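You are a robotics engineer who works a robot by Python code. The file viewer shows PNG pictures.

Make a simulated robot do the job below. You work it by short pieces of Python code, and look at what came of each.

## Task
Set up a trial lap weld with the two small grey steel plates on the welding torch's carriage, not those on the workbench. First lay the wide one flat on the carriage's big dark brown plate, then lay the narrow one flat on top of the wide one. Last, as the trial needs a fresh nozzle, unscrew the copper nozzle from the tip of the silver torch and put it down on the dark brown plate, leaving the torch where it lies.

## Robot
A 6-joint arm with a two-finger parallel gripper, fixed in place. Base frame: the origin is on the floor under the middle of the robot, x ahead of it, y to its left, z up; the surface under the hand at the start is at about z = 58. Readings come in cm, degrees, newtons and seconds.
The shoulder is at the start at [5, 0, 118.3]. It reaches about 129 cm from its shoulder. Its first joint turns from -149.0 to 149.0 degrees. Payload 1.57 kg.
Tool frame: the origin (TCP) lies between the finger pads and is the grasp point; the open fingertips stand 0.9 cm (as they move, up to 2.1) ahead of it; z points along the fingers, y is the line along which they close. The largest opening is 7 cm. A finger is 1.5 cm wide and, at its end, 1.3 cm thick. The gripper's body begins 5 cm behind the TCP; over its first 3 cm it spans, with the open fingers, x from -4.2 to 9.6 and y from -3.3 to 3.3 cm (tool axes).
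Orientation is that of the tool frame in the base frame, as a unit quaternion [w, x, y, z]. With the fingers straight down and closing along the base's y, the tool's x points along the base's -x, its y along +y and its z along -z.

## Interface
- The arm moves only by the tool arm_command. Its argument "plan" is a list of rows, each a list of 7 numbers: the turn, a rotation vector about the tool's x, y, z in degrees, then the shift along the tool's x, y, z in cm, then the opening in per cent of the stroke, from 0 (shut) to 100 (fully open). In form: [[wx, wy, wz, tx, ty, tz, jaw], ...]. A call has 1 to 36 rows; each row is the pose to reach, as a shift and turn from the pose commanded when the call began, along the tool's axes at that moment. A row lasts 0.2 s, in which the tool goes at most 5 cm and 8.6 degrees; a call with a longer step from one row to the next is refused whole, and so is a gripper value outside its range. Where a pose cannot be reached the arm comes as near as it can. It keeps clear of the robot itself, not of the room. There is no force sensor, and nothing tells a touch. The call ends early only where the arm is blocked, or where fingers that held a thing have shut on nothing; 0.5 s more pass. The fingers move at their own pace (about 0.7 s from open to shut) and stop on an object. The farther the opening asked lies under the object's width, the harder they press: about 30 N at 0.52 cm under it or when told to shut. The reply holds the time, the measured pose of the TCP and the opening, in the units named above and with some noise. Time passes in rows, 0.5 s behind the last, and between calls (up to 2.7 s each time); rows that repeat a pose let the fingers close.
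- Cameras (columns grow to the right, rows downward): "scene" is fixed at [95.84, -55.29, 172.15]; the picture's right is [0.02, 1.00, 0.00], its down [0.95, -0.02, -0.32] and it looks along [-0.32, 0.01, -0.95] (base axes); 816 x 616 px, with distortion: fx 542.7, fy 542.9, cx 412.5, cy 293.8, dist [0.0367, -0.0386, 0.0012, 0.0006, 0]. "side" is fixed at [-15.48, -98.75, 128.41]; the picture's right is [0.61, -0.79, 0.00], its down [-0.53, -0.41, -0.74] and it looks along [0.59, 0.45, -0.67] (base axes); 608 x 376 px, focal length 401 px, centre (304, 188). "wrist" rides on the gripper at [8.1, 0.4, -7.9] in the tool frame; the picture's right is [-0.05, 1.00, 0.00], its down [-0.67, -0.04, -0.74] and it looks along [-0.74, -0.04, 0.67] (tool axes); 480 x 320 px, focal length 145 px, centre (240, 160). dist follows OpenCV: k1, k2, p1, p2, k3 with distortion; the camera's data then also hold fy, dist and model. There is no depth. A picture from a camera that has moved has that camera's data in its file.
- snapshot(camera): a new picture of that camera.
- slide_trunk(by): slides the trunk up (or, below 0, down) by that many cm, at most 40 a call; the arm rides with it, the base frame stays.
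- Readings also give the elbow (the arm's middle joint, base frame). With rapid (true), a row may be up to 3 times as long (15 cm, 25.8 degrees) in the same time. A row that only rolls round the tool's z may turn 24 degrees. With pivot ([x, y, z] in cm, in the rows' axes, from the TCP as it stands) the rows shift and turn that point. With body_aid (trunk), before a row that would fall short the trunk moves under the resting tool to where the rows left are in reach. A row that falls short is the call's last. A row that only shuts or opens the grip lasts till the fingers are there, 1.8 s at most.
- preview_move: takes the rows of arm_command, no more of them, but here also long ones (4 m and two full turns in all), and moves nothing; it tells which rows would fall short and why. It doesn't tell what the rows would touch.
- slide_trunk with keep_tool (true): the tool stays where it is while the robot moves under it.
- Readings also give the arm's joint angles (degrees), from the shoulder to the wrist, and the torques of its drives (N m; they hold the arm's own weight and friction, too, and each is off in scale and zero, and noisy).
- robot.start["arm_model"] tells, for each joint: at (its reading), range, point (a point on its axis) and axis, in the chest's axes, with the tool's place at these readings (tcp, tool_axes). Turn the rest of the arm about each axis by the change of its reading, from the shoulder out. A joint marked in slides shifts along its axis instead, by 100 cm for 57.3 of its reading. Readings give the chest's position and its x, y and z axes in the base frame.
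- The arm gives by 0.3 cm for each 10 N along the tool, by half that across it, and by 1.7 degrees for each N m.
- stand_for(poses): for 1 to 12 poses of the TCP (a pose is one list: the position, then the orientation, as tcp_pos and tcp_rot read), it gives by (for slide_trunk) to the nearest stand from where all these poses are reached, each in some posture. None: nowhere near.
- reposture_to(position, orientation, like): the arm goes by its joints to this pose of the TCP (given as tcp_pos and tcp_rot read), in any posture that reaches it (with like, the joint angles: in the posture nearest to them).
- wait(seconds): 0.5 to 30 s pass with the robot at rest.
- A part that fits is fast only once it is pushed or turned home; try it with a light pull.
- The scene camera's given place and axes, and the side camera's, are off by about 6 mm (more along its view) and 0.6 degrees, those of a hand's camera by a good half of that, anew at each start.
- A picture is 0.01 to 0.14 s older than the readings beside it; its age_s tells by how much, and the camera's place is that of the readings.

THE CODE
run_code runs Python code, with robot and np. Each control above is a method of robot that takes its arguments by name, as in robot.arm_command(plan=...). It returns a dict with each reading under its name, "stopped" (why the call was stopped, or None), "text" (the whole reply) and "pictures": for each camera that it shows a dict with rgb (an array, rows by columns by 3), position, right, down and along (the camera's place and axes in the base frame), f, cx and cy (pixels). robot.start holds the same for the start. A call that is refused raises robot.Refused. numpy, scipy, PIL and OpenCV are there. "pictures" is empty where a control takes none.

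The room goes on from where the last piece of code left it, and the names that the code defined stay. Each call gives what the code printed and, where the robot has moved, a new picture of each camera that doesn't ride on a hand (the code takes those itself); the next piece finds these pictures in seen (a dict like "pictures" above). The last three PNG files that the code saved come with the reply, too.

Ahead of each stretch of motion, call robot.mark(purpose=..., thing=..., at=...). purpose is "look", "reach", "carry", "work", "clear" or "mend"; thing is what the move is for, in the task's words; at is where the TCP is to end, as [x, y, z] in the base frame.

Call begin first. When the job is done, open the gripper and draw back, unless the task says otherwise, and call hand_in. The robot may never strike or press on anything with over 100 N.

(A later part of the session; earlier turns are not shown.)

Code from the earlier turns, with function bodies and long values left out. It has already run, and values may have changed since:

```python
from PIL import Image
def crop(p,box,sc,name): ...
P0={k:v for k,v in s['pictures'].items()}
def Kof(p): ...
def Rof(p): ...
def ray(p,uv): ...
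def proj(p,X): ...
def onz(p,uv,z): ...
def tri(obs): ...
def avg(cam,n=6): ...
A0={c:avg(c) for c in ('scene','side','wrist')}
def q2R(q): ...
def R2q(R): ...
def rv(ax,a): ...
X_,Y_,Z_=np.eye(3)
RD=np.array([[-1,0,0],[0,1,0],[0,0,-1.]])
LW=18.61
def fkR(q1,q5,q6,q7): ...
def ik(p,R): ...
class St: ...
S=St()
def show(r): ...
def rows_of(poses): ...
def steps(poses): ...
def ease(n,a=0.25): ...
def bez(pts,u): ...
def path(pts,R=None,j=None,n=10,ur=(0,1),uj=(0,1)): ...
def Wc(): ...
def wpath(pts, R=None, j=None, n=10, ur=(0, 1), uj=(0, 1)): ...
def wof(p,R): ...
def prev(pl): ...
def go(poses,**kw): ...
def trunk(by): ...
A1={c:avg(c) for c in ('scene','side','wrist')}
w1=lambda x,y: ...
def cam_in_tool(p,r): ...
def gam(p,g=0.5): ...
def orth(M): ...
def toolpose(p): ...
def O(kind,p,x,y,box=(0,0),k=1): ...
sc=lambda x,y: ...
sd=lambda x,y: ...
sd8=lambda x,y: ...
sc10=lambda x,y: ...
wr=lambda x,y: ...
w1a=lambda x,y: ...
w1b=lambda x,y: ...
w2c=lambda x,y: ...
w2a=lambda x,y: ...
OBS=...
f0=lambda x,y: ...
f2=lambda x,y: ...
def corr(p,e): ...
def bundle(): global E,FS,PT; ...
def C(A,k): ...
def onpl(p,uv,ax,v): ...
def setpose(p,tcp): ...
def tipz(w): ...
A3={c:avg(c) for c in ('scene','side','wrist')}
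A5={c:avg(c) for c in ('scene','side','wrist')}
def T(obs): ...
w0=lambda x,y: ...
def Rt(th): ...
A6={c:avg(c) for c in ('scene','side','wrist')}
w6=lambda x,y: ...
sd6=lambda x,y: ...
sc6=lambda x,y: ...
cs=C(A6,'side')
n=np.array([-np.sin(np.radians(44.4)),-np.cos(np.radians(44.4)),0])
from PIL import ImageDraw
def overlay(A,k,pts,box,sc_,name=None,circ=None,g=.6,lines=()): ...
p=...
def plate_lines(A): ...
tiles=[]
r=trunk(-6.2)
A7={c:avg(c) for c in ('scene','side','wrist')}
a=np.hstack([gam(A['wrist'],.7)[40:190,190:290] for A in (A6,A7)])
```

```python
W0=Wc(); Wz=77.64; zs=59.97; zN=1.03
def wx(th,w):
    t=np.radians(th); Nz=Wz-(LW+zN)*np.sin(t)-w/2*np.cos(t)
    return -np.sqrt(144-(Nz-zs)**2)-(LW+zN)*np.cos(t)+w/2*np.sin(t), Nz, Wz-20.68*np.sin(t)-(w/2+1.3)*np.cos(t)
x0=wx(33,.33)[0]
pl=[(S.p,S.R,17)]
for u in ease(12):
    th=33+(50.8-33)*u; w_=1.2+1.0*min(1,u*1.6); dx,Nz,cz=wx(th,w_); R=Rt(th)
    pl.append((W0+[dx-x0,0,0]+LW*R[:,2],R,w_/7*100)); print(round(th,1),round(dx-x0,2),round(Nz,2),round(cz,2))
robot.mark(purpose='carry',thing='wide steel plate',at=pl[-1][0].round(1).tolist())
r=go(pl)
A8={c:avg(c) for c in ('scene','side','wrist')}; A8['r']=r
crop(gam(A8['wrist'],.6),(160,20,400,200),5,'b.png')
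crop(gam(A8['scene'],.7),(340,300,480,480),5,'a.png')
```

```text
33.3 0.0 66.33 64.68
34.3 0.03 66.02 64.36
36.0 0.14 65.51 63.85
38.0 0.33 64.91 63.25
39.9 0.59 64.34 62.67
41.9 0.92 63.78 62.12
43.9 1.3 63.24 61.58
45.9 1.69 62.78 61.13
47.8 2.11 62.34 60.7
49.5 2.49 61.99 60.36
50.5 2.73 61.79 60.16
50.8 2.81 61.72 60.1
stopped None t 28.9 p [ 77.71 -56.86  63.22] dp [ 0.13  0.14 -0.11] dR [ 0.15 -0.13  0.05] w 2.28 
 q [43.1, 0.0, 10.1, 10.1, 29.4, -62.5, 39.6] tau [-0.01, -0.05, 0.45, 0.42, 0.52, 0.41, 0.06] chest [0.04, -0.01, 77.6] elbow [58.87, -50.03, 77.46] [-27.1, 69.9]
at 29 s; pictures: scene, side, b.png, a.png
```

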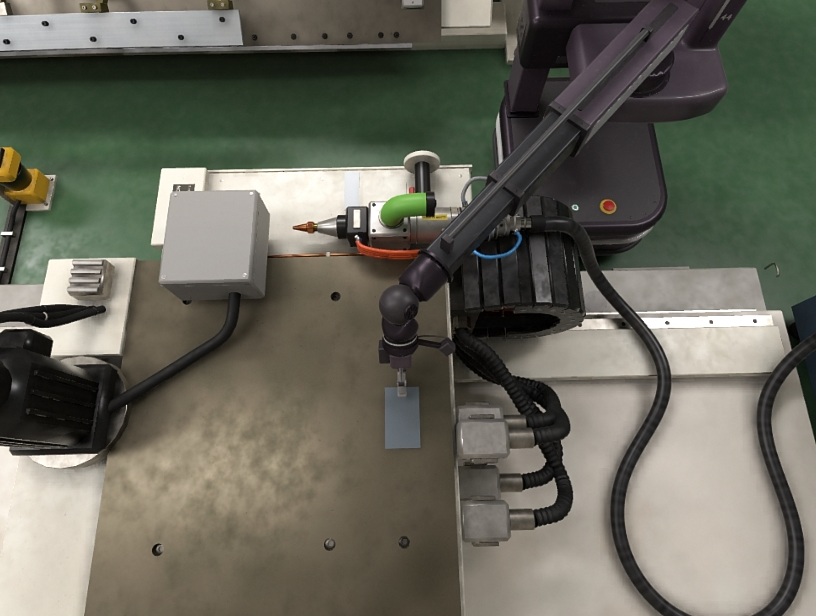

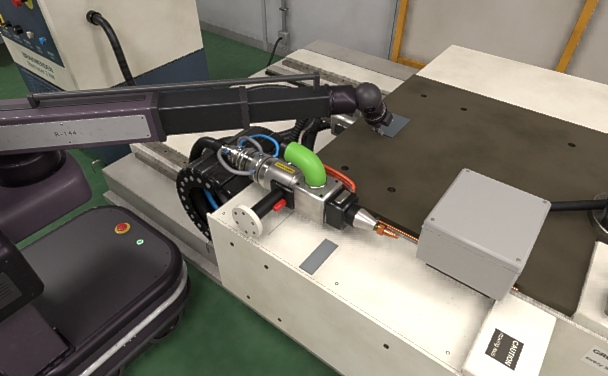

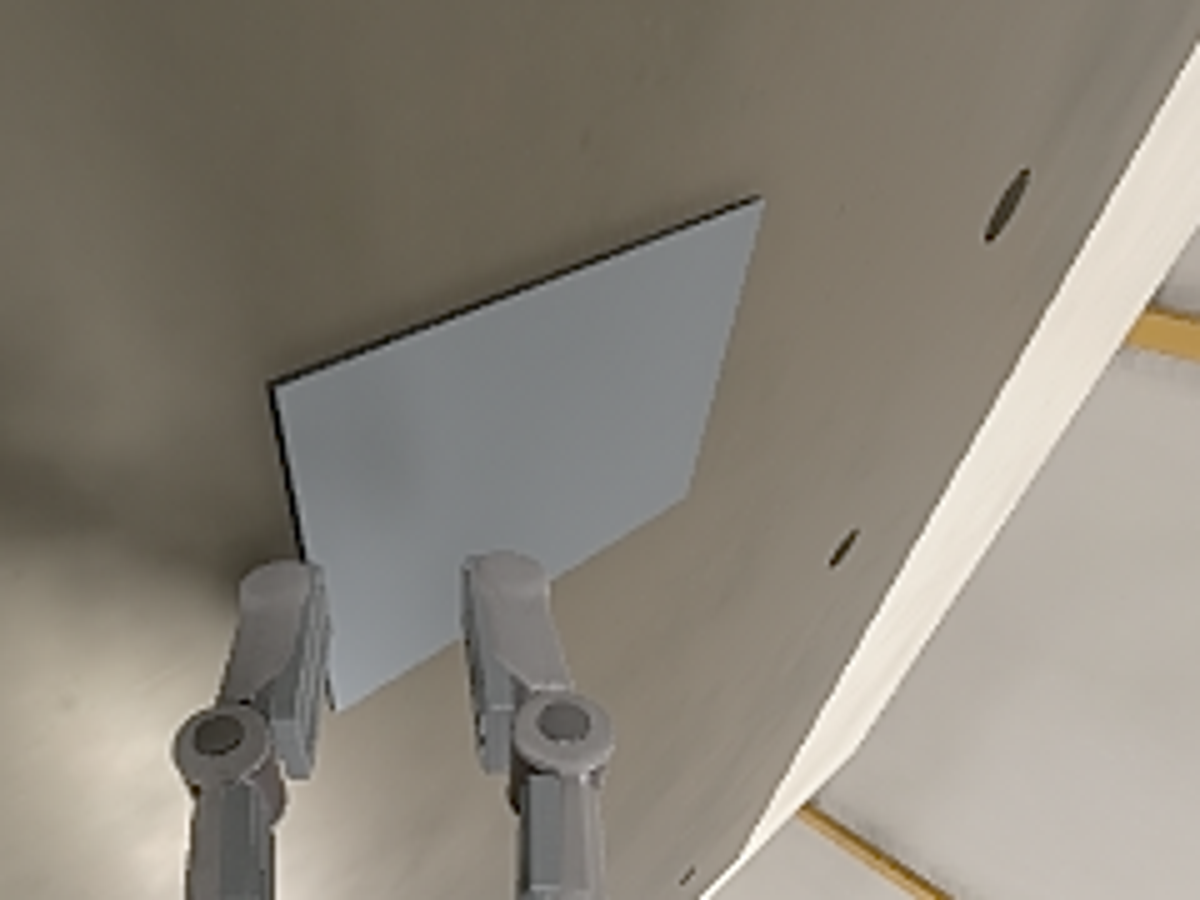

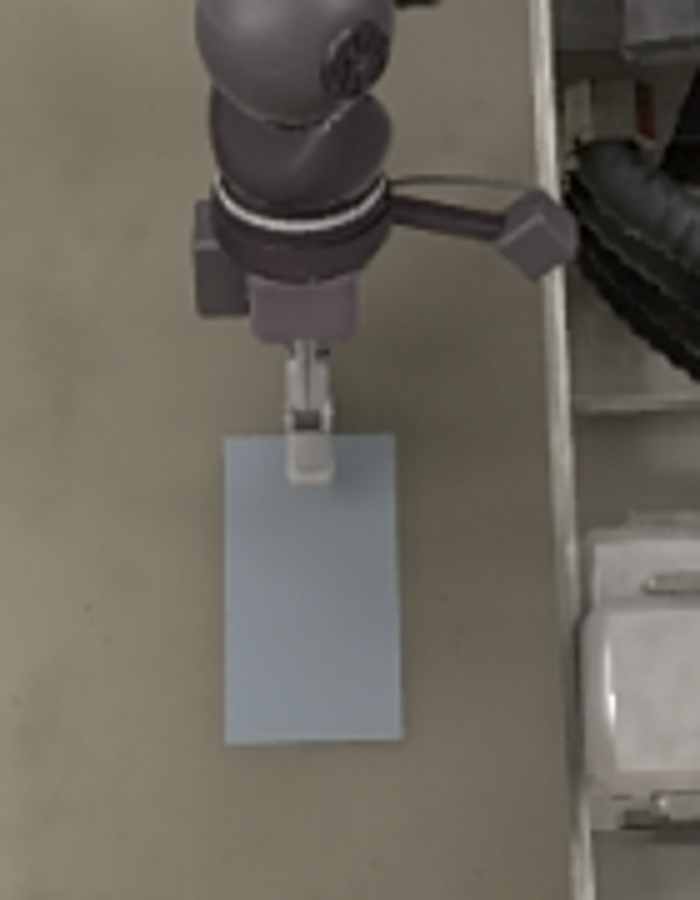

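```python
w8=lambda x,y:O('wrist',A8['wrist'],x,y,(160,20),5)
sc8=lambda x,y:O('scene',P0['scene'],x,y,(340,300),5)
for a,b in [((276,388),(395,434)),((765,201),(403,739)),((688,495),(225,745)),((338,712),(224,437))]: print(T([w8(*a),sc8(*b)]))
robot.mark(purpose='clear',thing='wide steel plate',at=(S.p+[-1.8,0,0]).round(1).tolist())
r=go(wpath([Wc()+[-1.8,0,0]],n=5))
A9={c:avg(c) for c in ('scene','side','wrist')}; A9['r']=r
crop(gam(A9['wrist'],.6),(160,20,400,200),5,'b.png')
crop(gam(A9['scene'],.7),(340,300,480,480),5,'a.png')
```

```text
(array([ 78.2 , -53.52,  60.45]), [array([ 0.2, -0.6]), array([-0.2, -0.1])])
(array([ 90.2 , -53.6 ,  60.51]), [array([ 0.3, -0.7]), array([-0.3, -0.1])])
(array([ 90.24, -60.59,  60.51]), [array([ 0.1, -0.1]), array([-0.1, -0.1])])
(array([ 78.17, -60.5 ,  60.5 ]), [array([ 0., -0.]), array([-0., -0.])])
stopped None t 30.3 p [ 75.79 -56.88  63.24] dp [ 0.01  0.12 -0.09] dR [ 0.15 -0.13  0.05] w 2.28 
 q [44.0, 0.0, 9.8, 9.8, 29.8, -63.0, 38.7] tau [0.17, -0.04, 0.17, 0.22, 0.65, 0.42, -0.01] chest [0.04, -0.02, 77.6] elbow [56.93, -50.08, 77.22] [-27.1, 69.9]
at 30 s; pictures: scene, side, b.png, a.png
```

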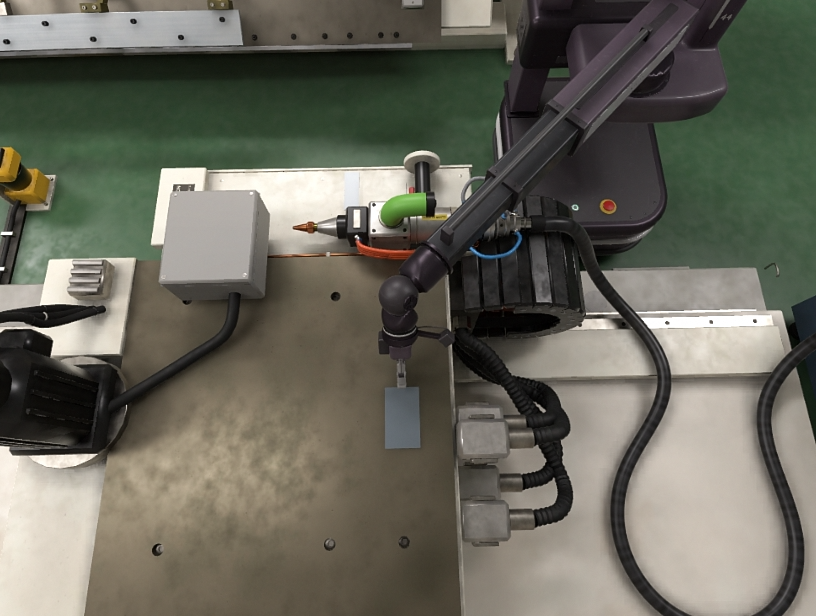

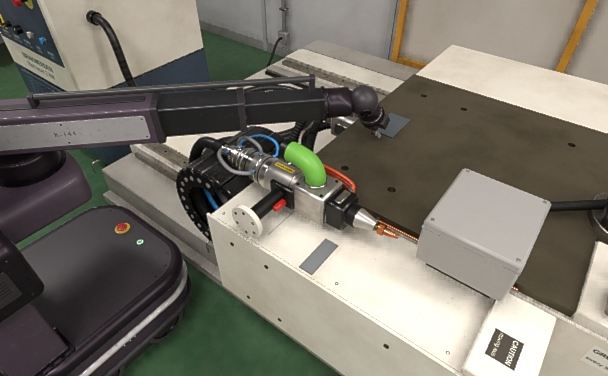

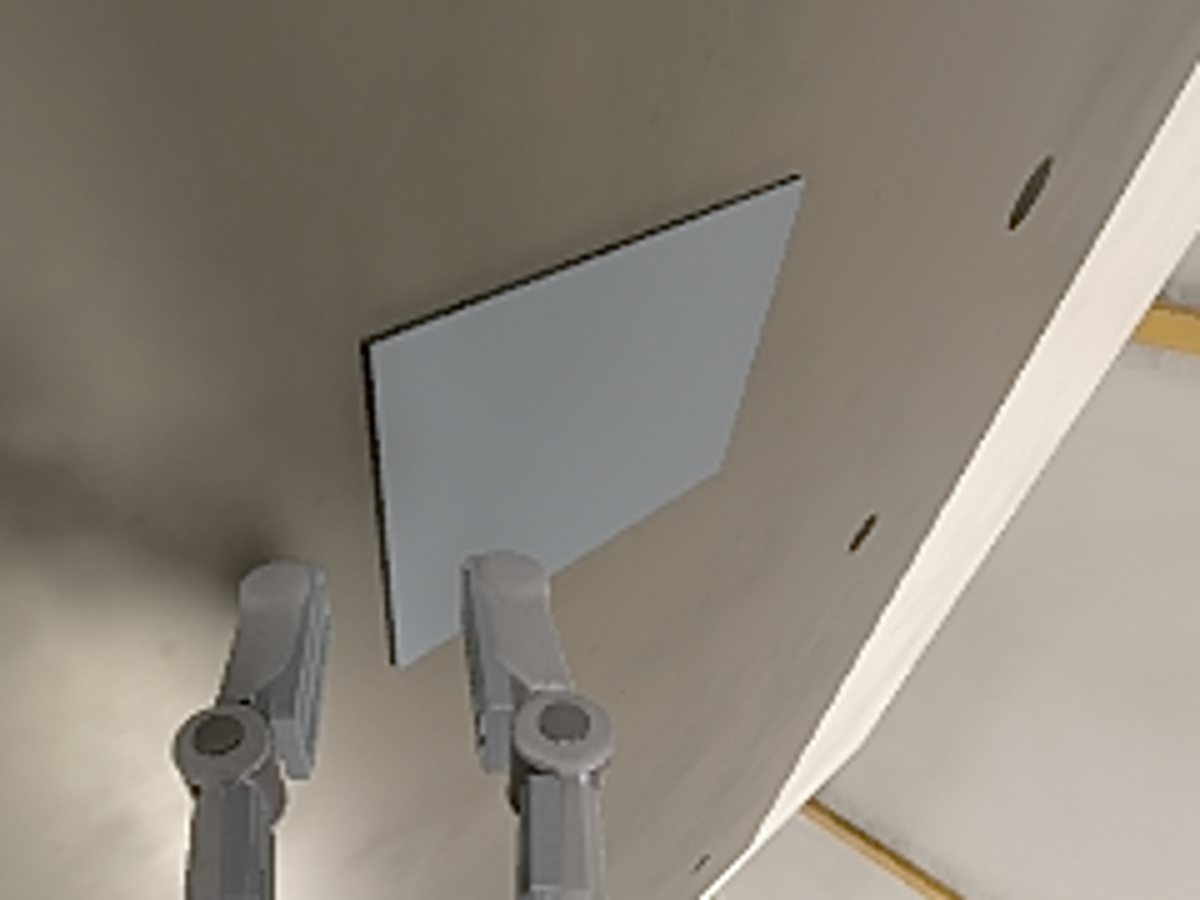

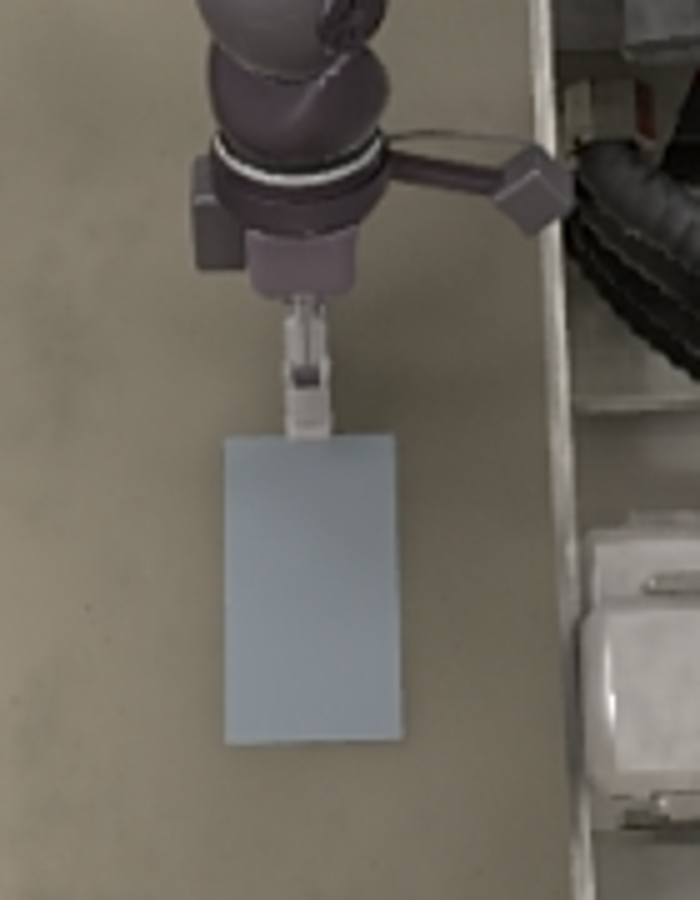

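```python
def hand_pts(p,R,w):
    P=[]
    for sy in (-1,1):
        for sx in (-1,1):
            P+=[[.75*sx,sy*w/2,tipz(w)],[.75*sx,sy*(w/2+1.3),tipz(w)],[.8*sx,sy*(w/2+1.85),tipz(w)-3.7],[2*sx,3*sy,-5],[2.6*sx,2.6*sy,-9],[2.6*sx,2.6*sy,-12],[2.6*sx,2.6*sy,-15]]
        P+=[[-4.2,1.6*sy,-5.8],[-4.2,1.6*sy,-10.5],[8.3,.5+1.3*sy,-6.9],[9.9,.5+1.3*sy,-8.6],[3.6*sy,0,-12],[0,3.6*sy,-12],[3.6*sy,0,-15]]
    return p+np.array(P)@R.T
BOX={'box':([39.1,-106,62],[59.3,-85.4,74.1]),'green':([40.2,-61.6,66],[44.9,-48.5,74.6]),'block':([38.4,-68.3,58],[46.7,-53,66.9]),'collar':([39.8,-70.7,60],[45.2,-68,65.4]),'orange':([45,-67,62],[52,-47,68.5]),'flange':([25.5,-55.2,58],[27.5,-46.8,67])}
def clear(pl,dz=0):
    P=np.vstack([hand_pts(p+[0,0,dz],R,max(j*.07,.3)) for p,R,j in pl])
    return {k:round(float(np.linalg.norm(np.maximum(0,np.maximum(np.array(a)-P,P-np.array(b))),axis=1).min()),1) for k,(a,b) in BOX.items()}
pl=wpath([[52,-74],[31.0,-68.08]],RD,66,n=17,ur=(0,.9))
print(steps(pl),clear(pl,13))
assert min(clear(pl,13).values())>2 and steps(pl)[1]<8.6 or True
if steps(pl)[1]>8.5: pl=wpath([[52,-74],[31.0,-68.08]],RD,66,n=19,ur=(0,.9))
assert min(clear(pl,13).values())>2
robot.mark(purpose='reach',thing='narrow steel plate',at=[31.1,-68.0,59.9])
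r=trunk(13)
r=go(pl)
B1={c:avg(c) for c in ('scene','side','wrist')}; B1['r']=r
print(toolpose(B1['wrist'])[0])
crop(gam(B1['wrist'],1),(80,0,400,240),4,'b.png')
```

```text
(np.float64(4.033389009429096), np.float64(8.406191740428111)) {'box': 12.5, 'green': 2.6, 'block': 3.4, 'collar': 4.6, 'orange': 1.9, 'flange': 10.3}
Traceback (most recent call last):
  File "code21", line 17, in <module>
    assert min(clear(pl,13).values())>2
           ^^^^^^^^^^^^^^^^^^^^^^^^^^^^
AssertionError
at 30 s; pictures: none, as the robot has not moved
```

```python
print(clear(pl,14.5))
robot.mark(purpose='reach',thing='narrow steel plate',at=[31.1,-68.0,59.9])
r=trunk(14.5)
pl=wpath([[52,-75],[31.0,-68.08]],RD,66,n=17,ur=(0,.9))
r=go(pl)
B1={c:avg(c) for c in ('scene','side','wrist')}; B1['r']=r
print(toolpose(B1['wrist'])[0])
crop(gam(B1['wrist'],1),(80,0,400,240),4,'b.png')
```

```text
{'box': 12.6, 'green': 2.9, 'block': 4.9, 'collar': 6.1, 'orange': 3.3, 'flange': 10.8}
stopped None t 32.5 p [ 75.82 -56.84  77.69] dp [ 0.04  0.16 -0.14] dR [ 0.15 -0.13  0.05] w 2.28 
 q [44.0, 0.0, 9.8, 9.8, 29.8, -63.0, 38.7] tau [0.07, -0.06, -0.1, -0.2, 0.65, 0.59, 0.01] chest [-0.09, -0.07, 92.04] elbow [56.88, -50.19, 92.14] [-41.6, 55.4]
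stopped None t 36.2 p [ 31.15 -68.03  73.52] dp [ 0.15  0.05 -0.12] dR [ 0.11 -0.   -0.  ] w 4.52 
 q [69.0, 0.0, 7.1, 7.1, 0.0, -90.1, -69.0] tau [-0.47, -0.06, 0.32, 0.46, -0.09, -0.06, 0.04] chest [-0.04, -0.02, 92.18] elbow [27.45, -58.76, 91.98] [-41.6, 55.4]
[ 31.11665314 -67.89636281  73.4966004 ]
at 36 s; pictures: scene, side, b.png
```

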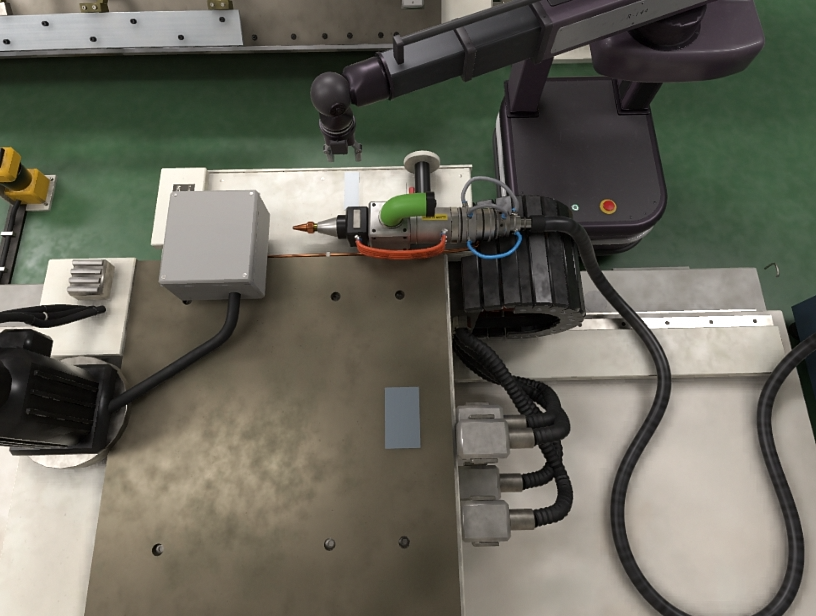

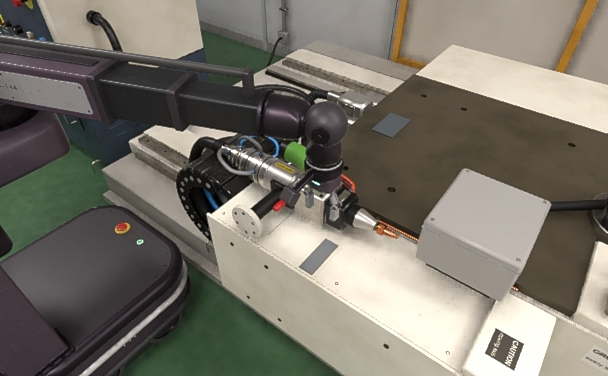

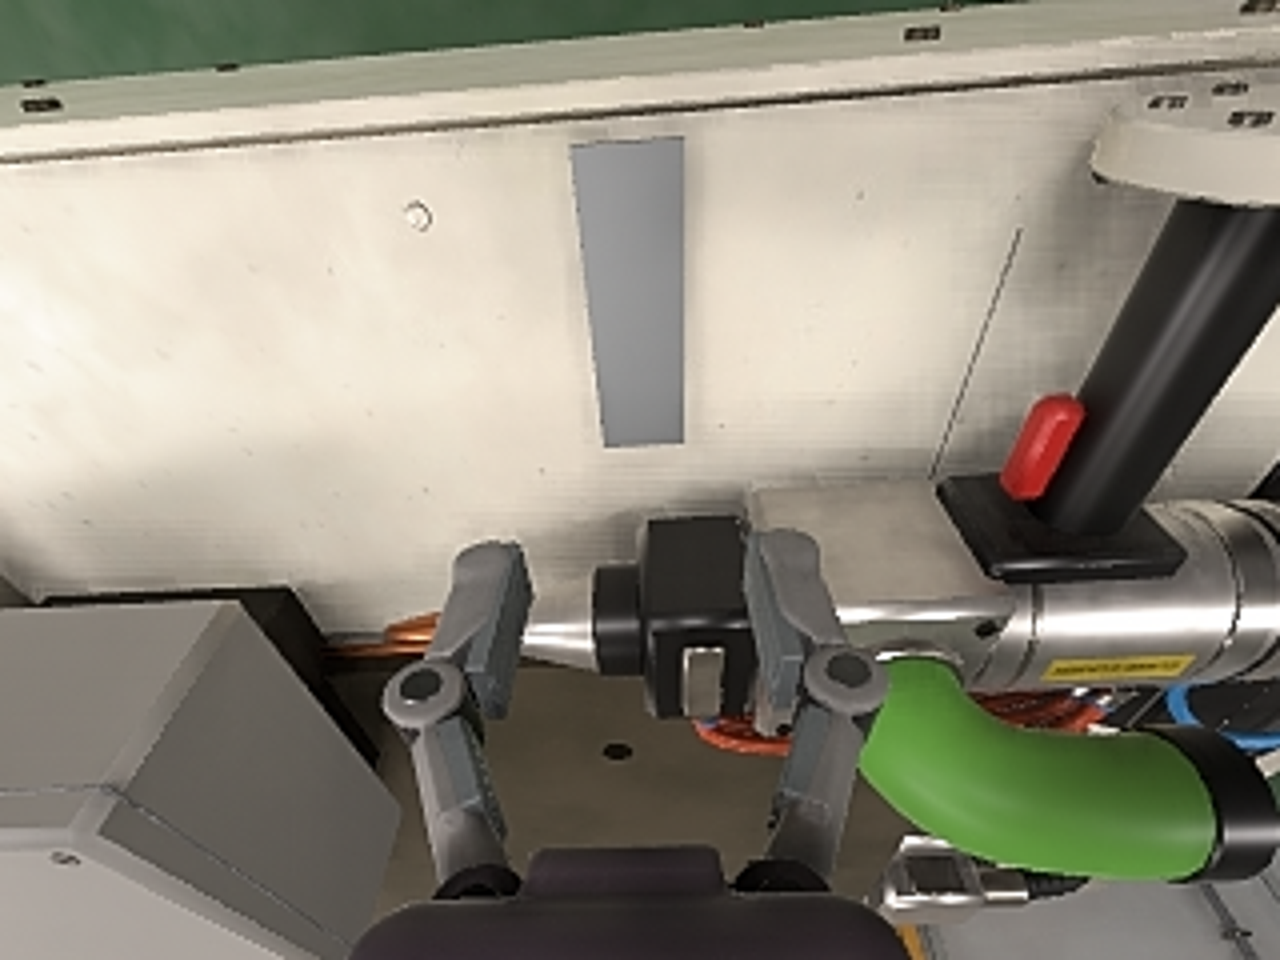

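```python
setpose(B1['wrist'],[31.12,-67.98,73.52]); setpose(A8['wrist'],[77.68,-56.86,63.22]); setpose(A9['wrist'],[75.83,-56.86,63.22])
wb1=lambda x,y:O('wrist',B1['wrist'],x,y,(80,0),4)
w9=lambda x,y:O('wrist',A9['wrist'],x,y,(160,20),5)
for n,xy in {'Nn-':(571,145),'Nn+':(684,138),'Nf+':(684,443),'Nf-':(605,447),'screw':(417,216),'tip':(384,636),'hole1':(618,751),'boxscrew':(65,858),'tscrew':(785,637)}.items():
    if n!='tscrew': OBS[n].append(wb1(*xy))
for i,(a,c,b) in enumerate([((276,388),(370,344),(395,434)),((765,201),(804,179),(403,739)),((688,495),(721,468),(225,745)),((338,712),(398,668),(224,437))]): OBS['L%d'%i]=[w8(*a),w9(*c),sc8(*b)]
OBS['hole3']+=[w8(1007,205),w9(1030,193)];OBS['hole4']+=[w8(844,548),w9(863,533)]
bundle()
```

```text
rms 0.66 max 2.8
[[ 0.17 -0.15  0.42 -0.12  0.45 -0.11]
 [-0.    0.22 -0.14 -0.05 -0.   -0.27]
 [ 0.17 -0.16  0.72  0.33 -0.3   0.06]]
[0.02 0.05 0.08 0.09 0.1  0.06]
Wn- [ 23.55 -89.69  58.49] [0.06 0.06 0.04]
Wn+ [ 23.75 -82.72  58.47] [0.06 0.05 0.03]
Wf+ [ 35.75 -83.05  58.11] [0.07 0.06 0.07]
Wf- [ 35.56 -90.03  58.11] [0.08 0.08 0.09]
Nn- [ 26.16 -69.75  58.08] [0.06 0.04 0.12]
Nn+ [ 26.21 -66.31  58.04] [0.07 0.04 0.12]
Nf+ [ 36.24 -66.33  58.01] [0.09 0.06 0.14]
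Nf- [ 36.19 -69.8   58.07] [0.09 0.06 0.14]
tip [ 42.62 -80.58  62.56] [0.08 0.06 0.06]
hole1 [ 58.17 -71.13  59.91] [0.09 0.08 0.1 ]
hole2 [ 58.25 -57.14  59.89] [0.1  0.08 0.13]
boxscrew [ 40.38 -86.68  74.  ] [0.07 0.06 0.06]
boxscrew2 [ 58.1  -86.73  74.02] [0.09 0.09 0.11]
screw [ 27.66 -75.07  57.94] [0.07 0.05 0.13]
tscrew [ 39.61 -62.27  66.6 ] [0.08 0.06 0.11]
tscrew2 [ 45.79 -62.3   66.58] [0.08 0.08 0.12]
b1 [ 24.5  -89.02  52.99] [0.07 0.06 0.06]
b2 [  24.42 -103.93   32.98] [0.1  0.17 0.21]
b3 [  24.47 -100.98   52.95] [0.09 0.12 0.09]
screw3 [ 27.61 -99.02  57.88] [0.08 0.07 0.08]
hole3 [107.36 -57.26  59.69] [0.15 0.11 0.11]
hole4 [107.28 -71.35  59.7 ] [0.13 0.14 0.12]
Hf- [ 89.61 -60.66  66.  ] [0.12 0.11 0.16]
Hf+ [ 89.65 -53.63  66.15] [0.12 0.08 0.11]
Hn+ [ 79.71 -53.56  73.04] [0.11 0.08 0.08]
L0 [ 78.33 -53.65  59.93] [0.1  0.09 0.16]
L1 [ 90.39 -53.7   60.09] [0.13 0.08 0.16]
L2 [ 90.43 -60.75  60.08] [0.11 0.11 0.13]
L3 [ 78.26 -60.69  60.07] [0.08 0.12 0.12]
[[ 0.68  4.62 -2.73]
 [ 0.68  2.66 -1.64]
 [ 0.74  3.56 -2.49]
 [ 0.74  1.61 -1.39]
 [ 0.71  3.51  0.8 ]
 [ 0.72  1.56  1.9 ]]
at 36 s; pictures: none, as the robot has not moved
```

```python
r=trunk(-13.92)
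B2={c:avg(c) for c in ('scene','side','wrist')}; B2['r']=r
print(toolpose(B2['wrist'])[0])
crop(gam(B2['wrist'],1),(120,20,360,200),5,'b.png')
crop(gam(B2['side'],1),(280,200,400,300),8,'a.png')
```

```text
stopped None t 38.3 p [ 31.15 -67.99  59.69] dp [ 0.15  0.09 -0.03] dR [ 0.   -0.   -0.11] w 4.63 
 q [69.0, 0.0, 7.1, 7.1, 0.0, -90.0, -68.9] tau [0.4, -0.02, -0.29, -0.25, -0.13, -0.21, 0.01] chest [-0.1, -0.05, 78.3] elbow [27.52, -58.55, 78.29] [-27.7, 69.3]
[ 31.10473046 -67.95888083  59.65533204]
at 38 s; pictures: scene, side, b.png, a.png
```

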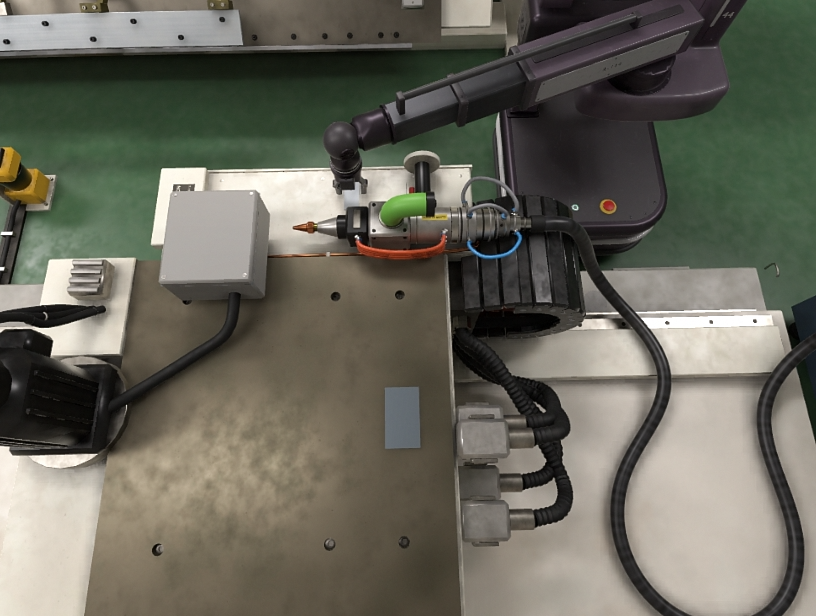

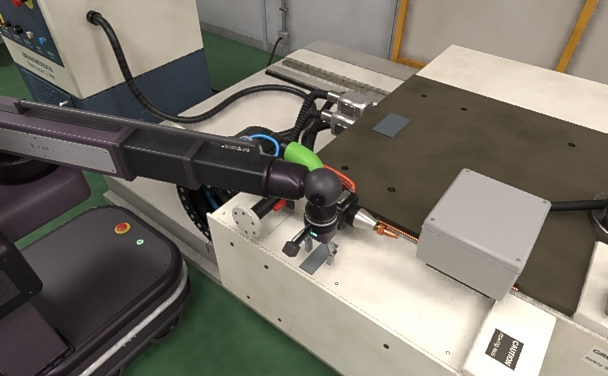

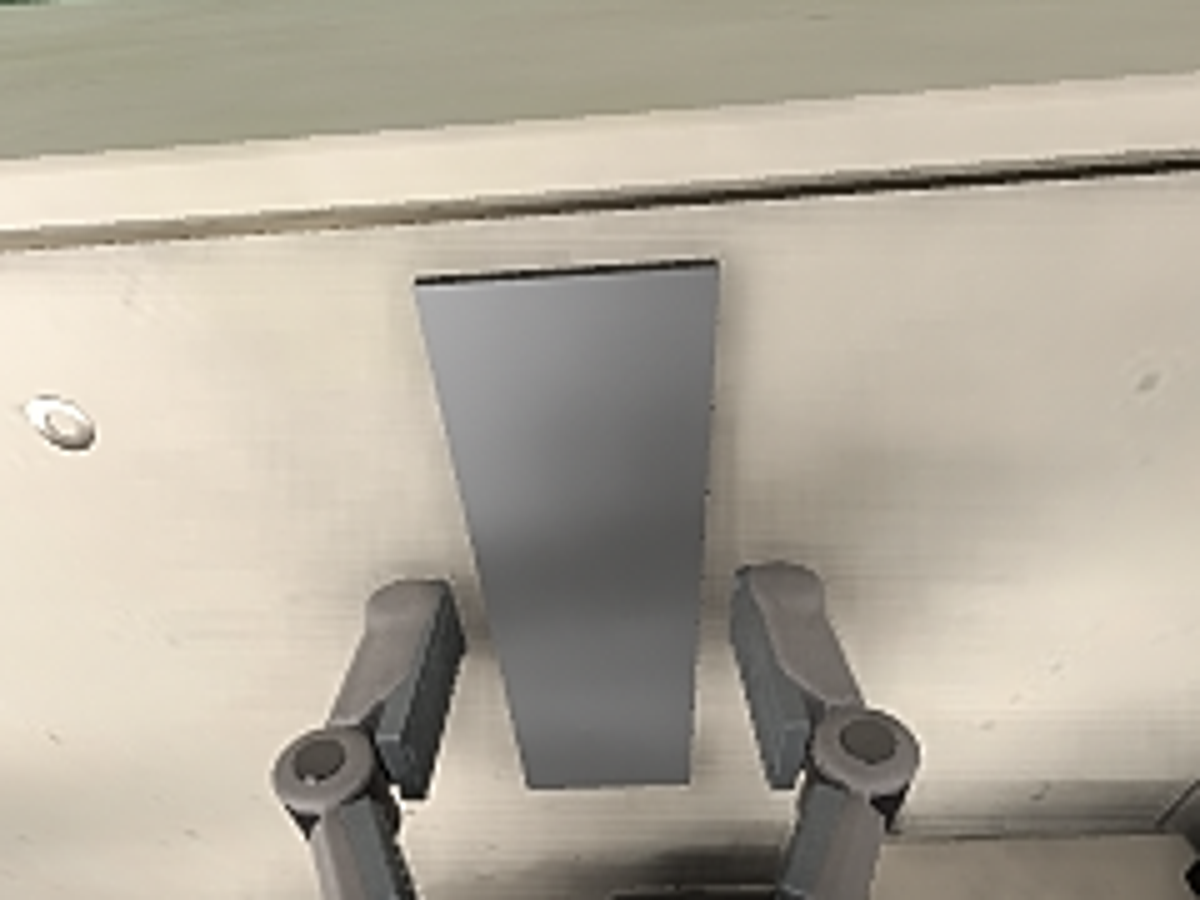

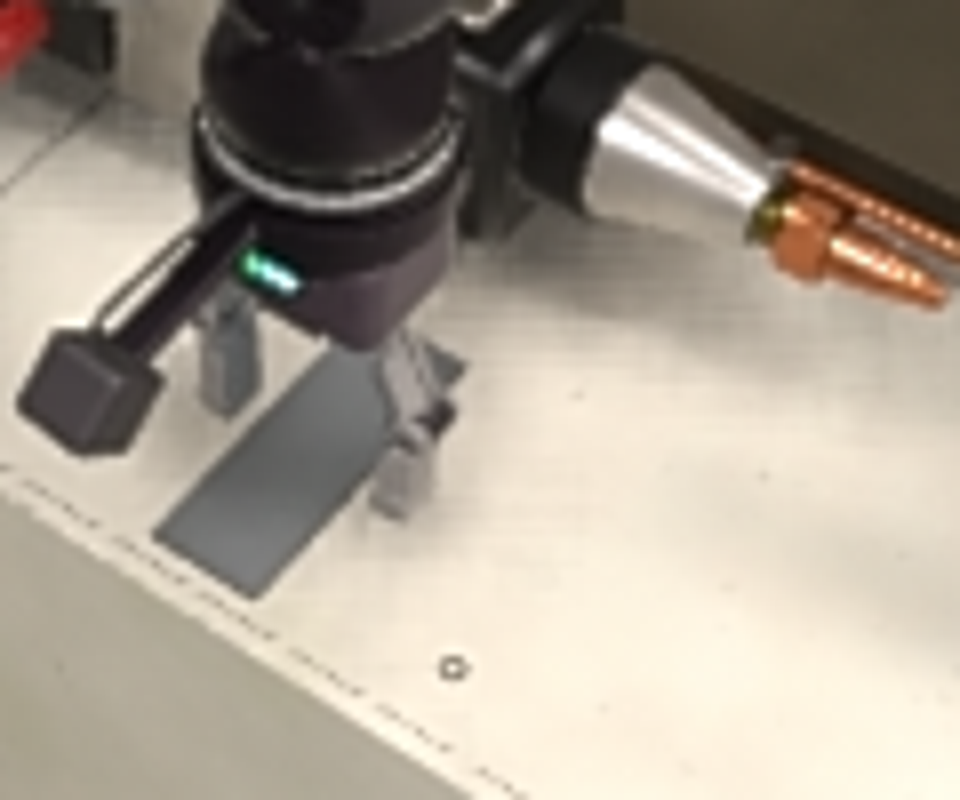

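```python
setpose(B2['wrist'],[31.12,-67.98,59.67])
wb2=lambda x,y:O('wrist',B2['wrist'],x,y,(120,20),5)
for xy in [(415,287),(720,267),(689,783),(528,789)]: print(onz(C(B2,'wrist'),wb2(*xy)[2],58.1).round(2))
r=go([(S.p,S.R,38)])
B3={c:avg(c) for c in ('scene','side','wrist')}; B3['r']=r
print(toolpose(B3['wrist'])[0])
crop(gam(B3['wrist'],1),(120,20,360,200),5,'b.png')
```

```text
[ 26.13 -69.74  58.1 ]
[ 26.13 -66.24  58.1 ]
[ 36.13 -66.28  58.1 ]
[ 36.17 -69.78  58.1 ]
stopped None t 39.2 p [ 31.11 -67.82  59.86] dp [0.11 0.26 0.14] dR [ 0.   -0.11 -0.  ] w 3.5 
 q [69.0, 0.0, 7.1, 7.1, 0.1, -90.1, -69.0] tau [1.8, -0.05, -0.18, -0.16, -0.47, 0.13, 0.0] chest [-0.06, 0.24, 78.32] elbow [27.52, -58.55, 78.29] [-27.7, 69.3]
[ 31.06564006 -67.79607015  59.88578923]
at 39 s; pictures: scene, side, b.png
```

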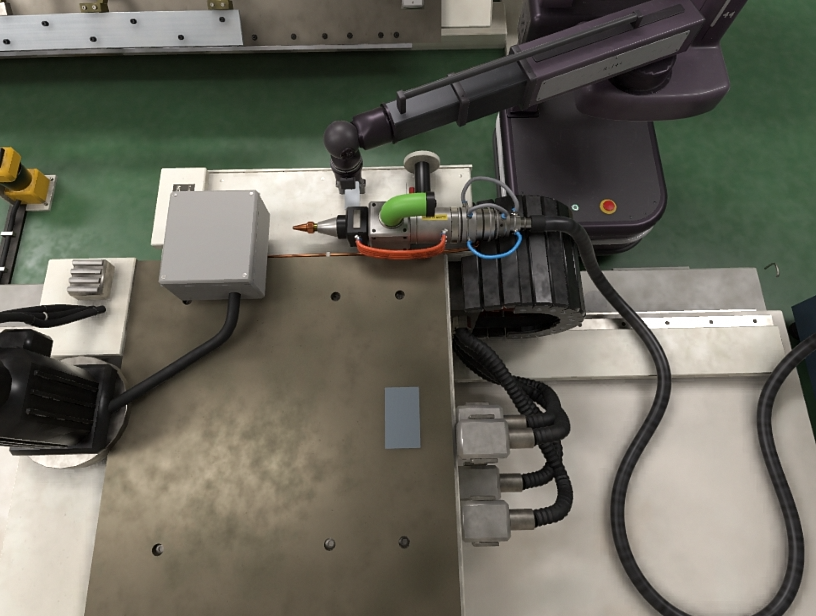

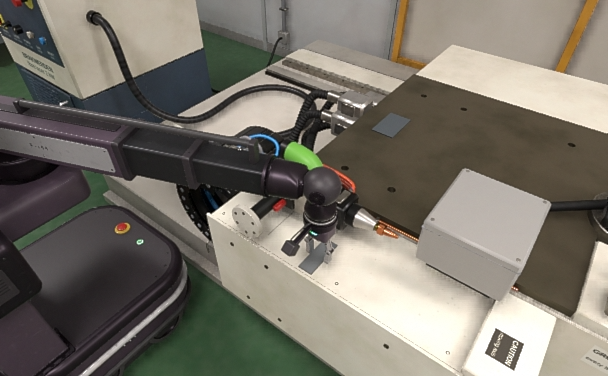

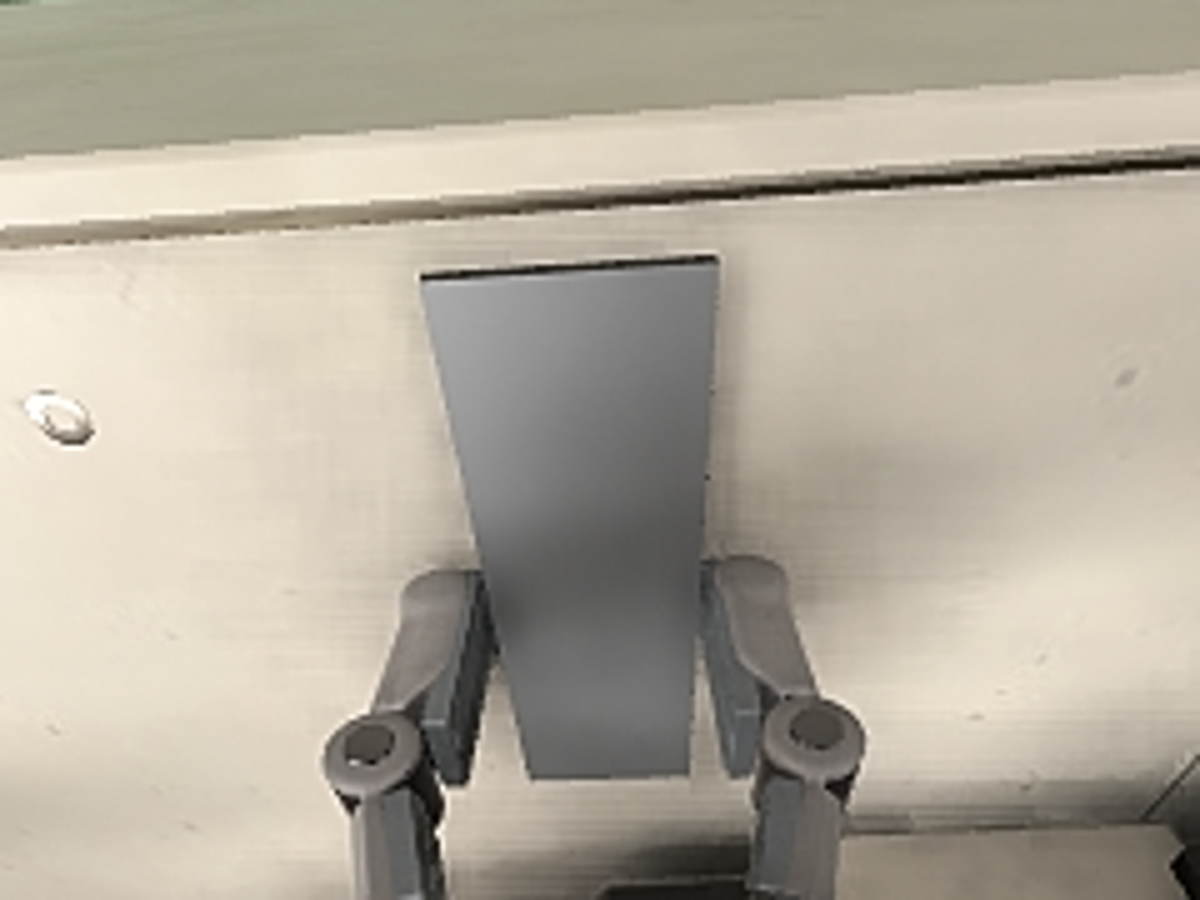

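```python
robot.mark(purpose='carry',thing='narrow steel plate',at=[84.3,-57.15,62.2])
r=trunk(14.0)
B4={'wrist':avg('wrist')}
crop(gam(B4['wrist'],1),(120,20,360,200),4,'a.png')
assert abs(r['gripper_width']-3.5)<0.2
pl=wpath([[54,-77],[84.15,-57.25]],RD,None,n=21)
print(steps(pl),clear(pl))
assert min(clear(pl).values())>2
r=go(pl)
B5={c:avg(c) for c in ('scene','side','wrist')}; B5['r']=r
print(toolpose(B5['wrist'])[0])
crop(gam(B5['wrist'],.8),(120,20,360,200),5,'b.png')
```

```text
stopped None t 41.3 p [ 31.03 -67.94  73.59] dp [ 0.03  0.14 -0.13] dR [ 0.   -0.11 -0.  ] w 3.5 
 q [69.1, 0.0, 7.1, 7.1, 0.1, -89.9, -69.0] tau [0.01, -0.05, -0.12, -0.1, -0.01, -0.01, 0.0] chest [-0.03, 0.04, 92.22] elbow [27.37, -58.69, 92.05] [-41.7, 55.3]
(np.float64(4.07542985129176), np.float64(1.8286442916544867e-15)) {'box': 11.5, 'green': 5.5, 'block': 4.8, 'collar': 6.3, 'orange': 3.3, 'flange': 11.8}
stopped None t 45.8 p [ 84.33 -57.2   73.58] dp [ 0.18  0.05 -0.14] dR [ 0.   -0.11 -0.11] w 3.5 
 q [35.8, 0.0, 14.2, 14.2, 0.1, -89.8, -35.7] tau [0.55, -0.05, -0.43, -0.19, 0.09, -0.01, -0.01] chest [-0.01, 0.04, 92.24] elbow [76.38, -51.29, 92.17] [-41.7, 55.3]
[ 84.35295256 -57.07182019  73.63335275]
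at 46 s; pictures: scene, side, a.png, b.png
```

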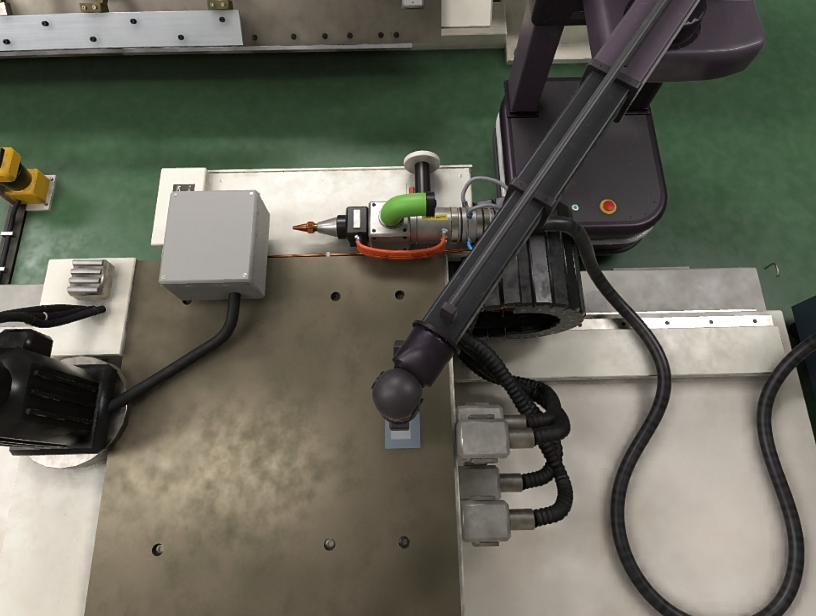

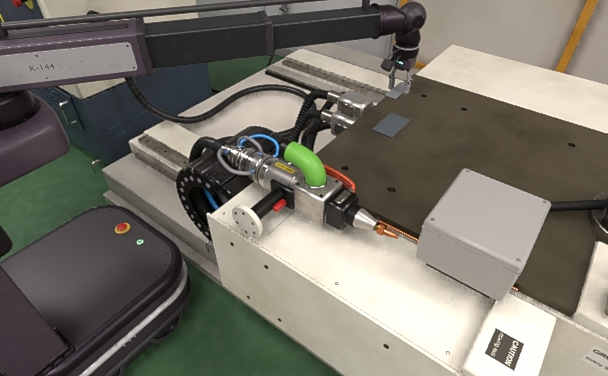

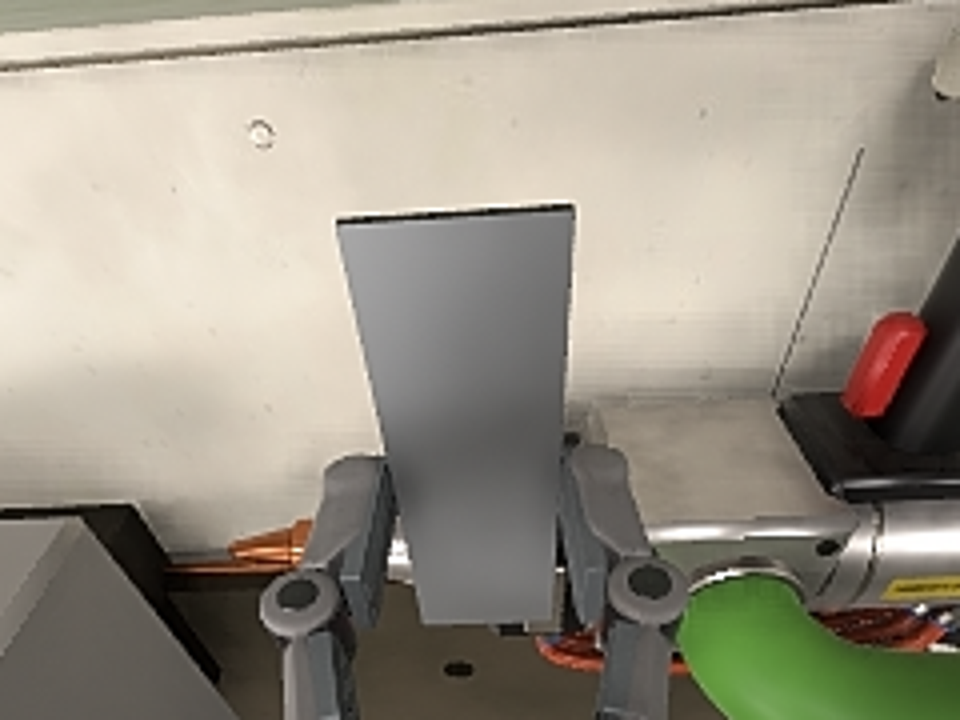

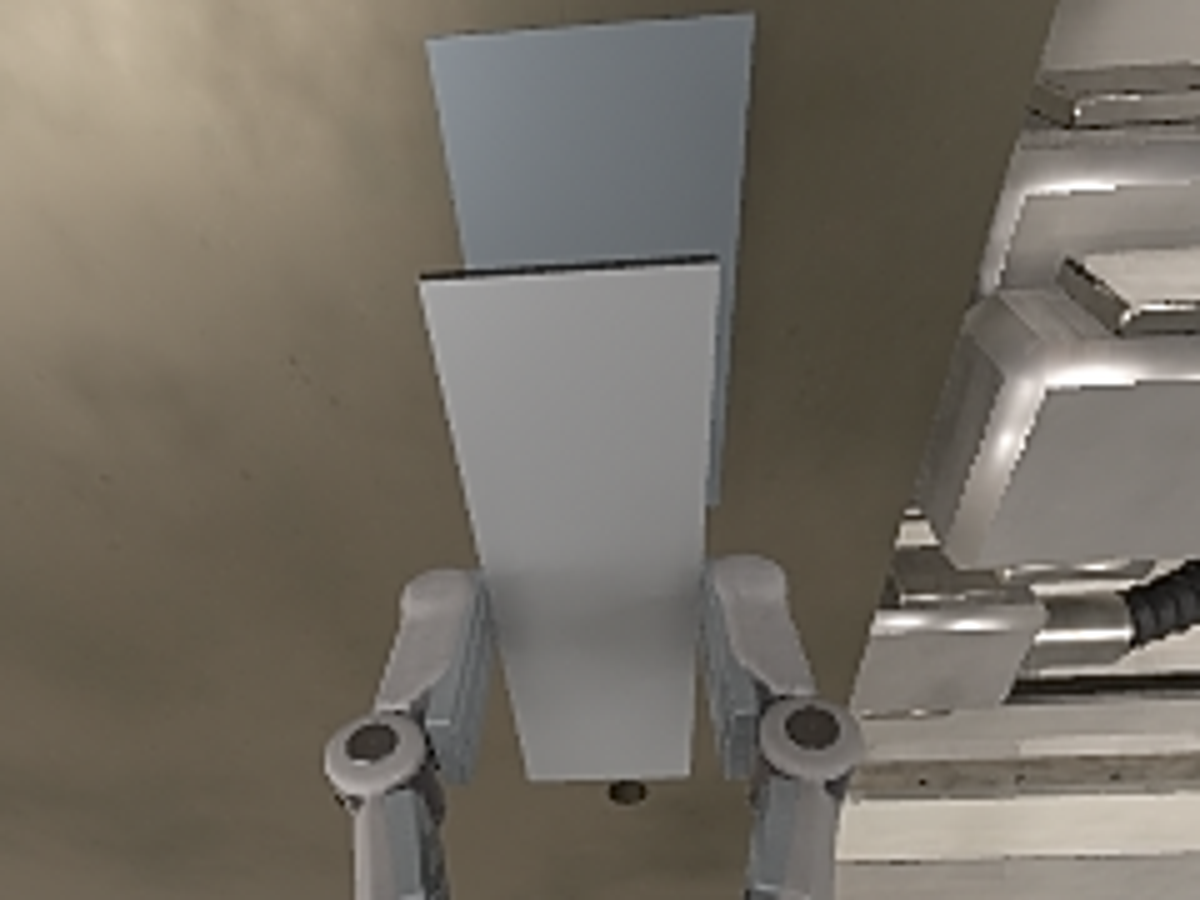

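```python
setpose(B5['wrist'],[84.33,-57.14,73.6])
for xy in [(426,41),(756,15),(718,503)]: print(onz(C(B5,'wrist'),wb2(*xy)[2],60.15).round(2))
r=trunk(-11.52)
B6={c:avg(c) for c in ('scene','side','wrist')}; B6['r']=r
print(toolpose(B6['wrist'])[0])
crop(gam(B6['wrist'],.8),(120,20,360,200),5,'b.png')
```

```text
[ 78.35 -60.5   60.15]
[ 78.37 -53.44  60.15]
[ 90.23 -53.53  60.15]
stopped the arm was blocked; the commanded pose is now the measured one t 47.9 p [ 84.3  -57.06  62.3 ] dp [0.15 0.19 0.1 ] dR [ 0.   -0.11  0.  ] w 3.5 
 q [35.8, 0.0, 14.2, 14.2, 0.1, -89.9, -35.7] tau [0.01, -0.03, -0.38, -0.3, 0.01, 0.07, 0.01] chest [-0.04, 0.04, 80.94] elbow [76.11, -51.11, 80.73] [-30.3, 66.7]
t: 47.9
tcp_pos: [84.3, -57.06, 62.3]
tcp_rot: [0.001, 0.0, 1.0, 0.0]
gripper_width: 3.5
joint angles: [35.8, 0.0, 14.2, 14.2, 0.1, -89.9, -35.7]
joint torques: [0.01, -0.03, -0.38, -0.3, 0.01, 0.07, 0.01]
elbow: [76.11, -51.11, 80.73]
trunk travel left (down, up): [-30.3, 66.7]
chest position: [-0.04, 0.04, 80.94]
chest axes: [[1.0, 0.0, -0.0001], [0.0, 1.0, 0.0001], [0.0001, -0.0001, 1.0]]
stopped: the arm was blocked; the commanded pose is now the measured one
Traceback (most recent call last):
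  File "code27", line 4, in <module>
    r=trunk(-11.52)
  File "code7", line 24, in trunk
    if r['stopped']: print(r['text']); raise RuntimeError('ended early')
                                       ^^^^^^^^^^^^^^^^^^^^^^^^^^^^^^^^^
RuntimeError: ended early
at 48 s; pictures: scene, side
```

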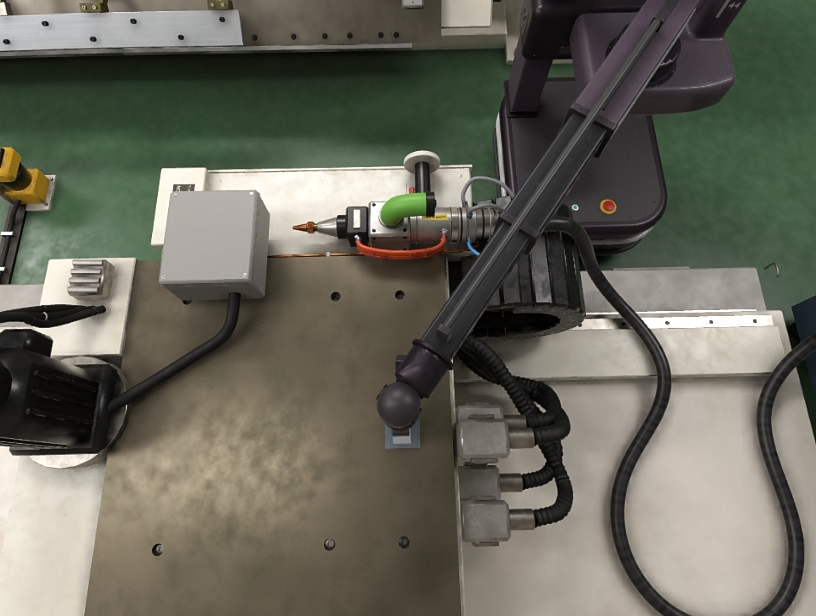

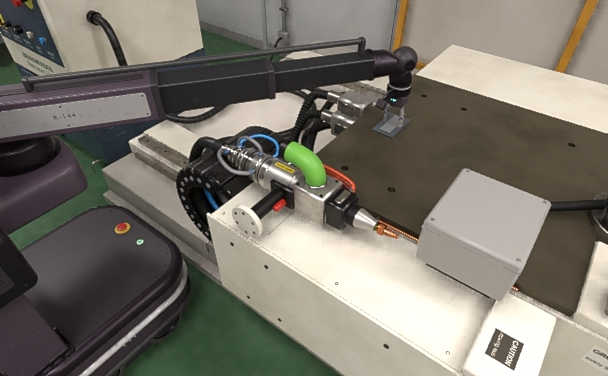

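```python
S.p[2]=80.95-LW
B6={c:avg(c) for c in ('side','wrist')}
print(toolpose(B6['wrist'])[0])
crop(gam(B6['wrist'],.8),(120,20,360,200),5,'b.png')
crop(gam(B6['side'],.7),(350,80,430,150),10,'a.png')
```

```text
[ 84.35675752 -57.00456559  62.32631044]
at 48 s; pictures: b.png, a.png
```

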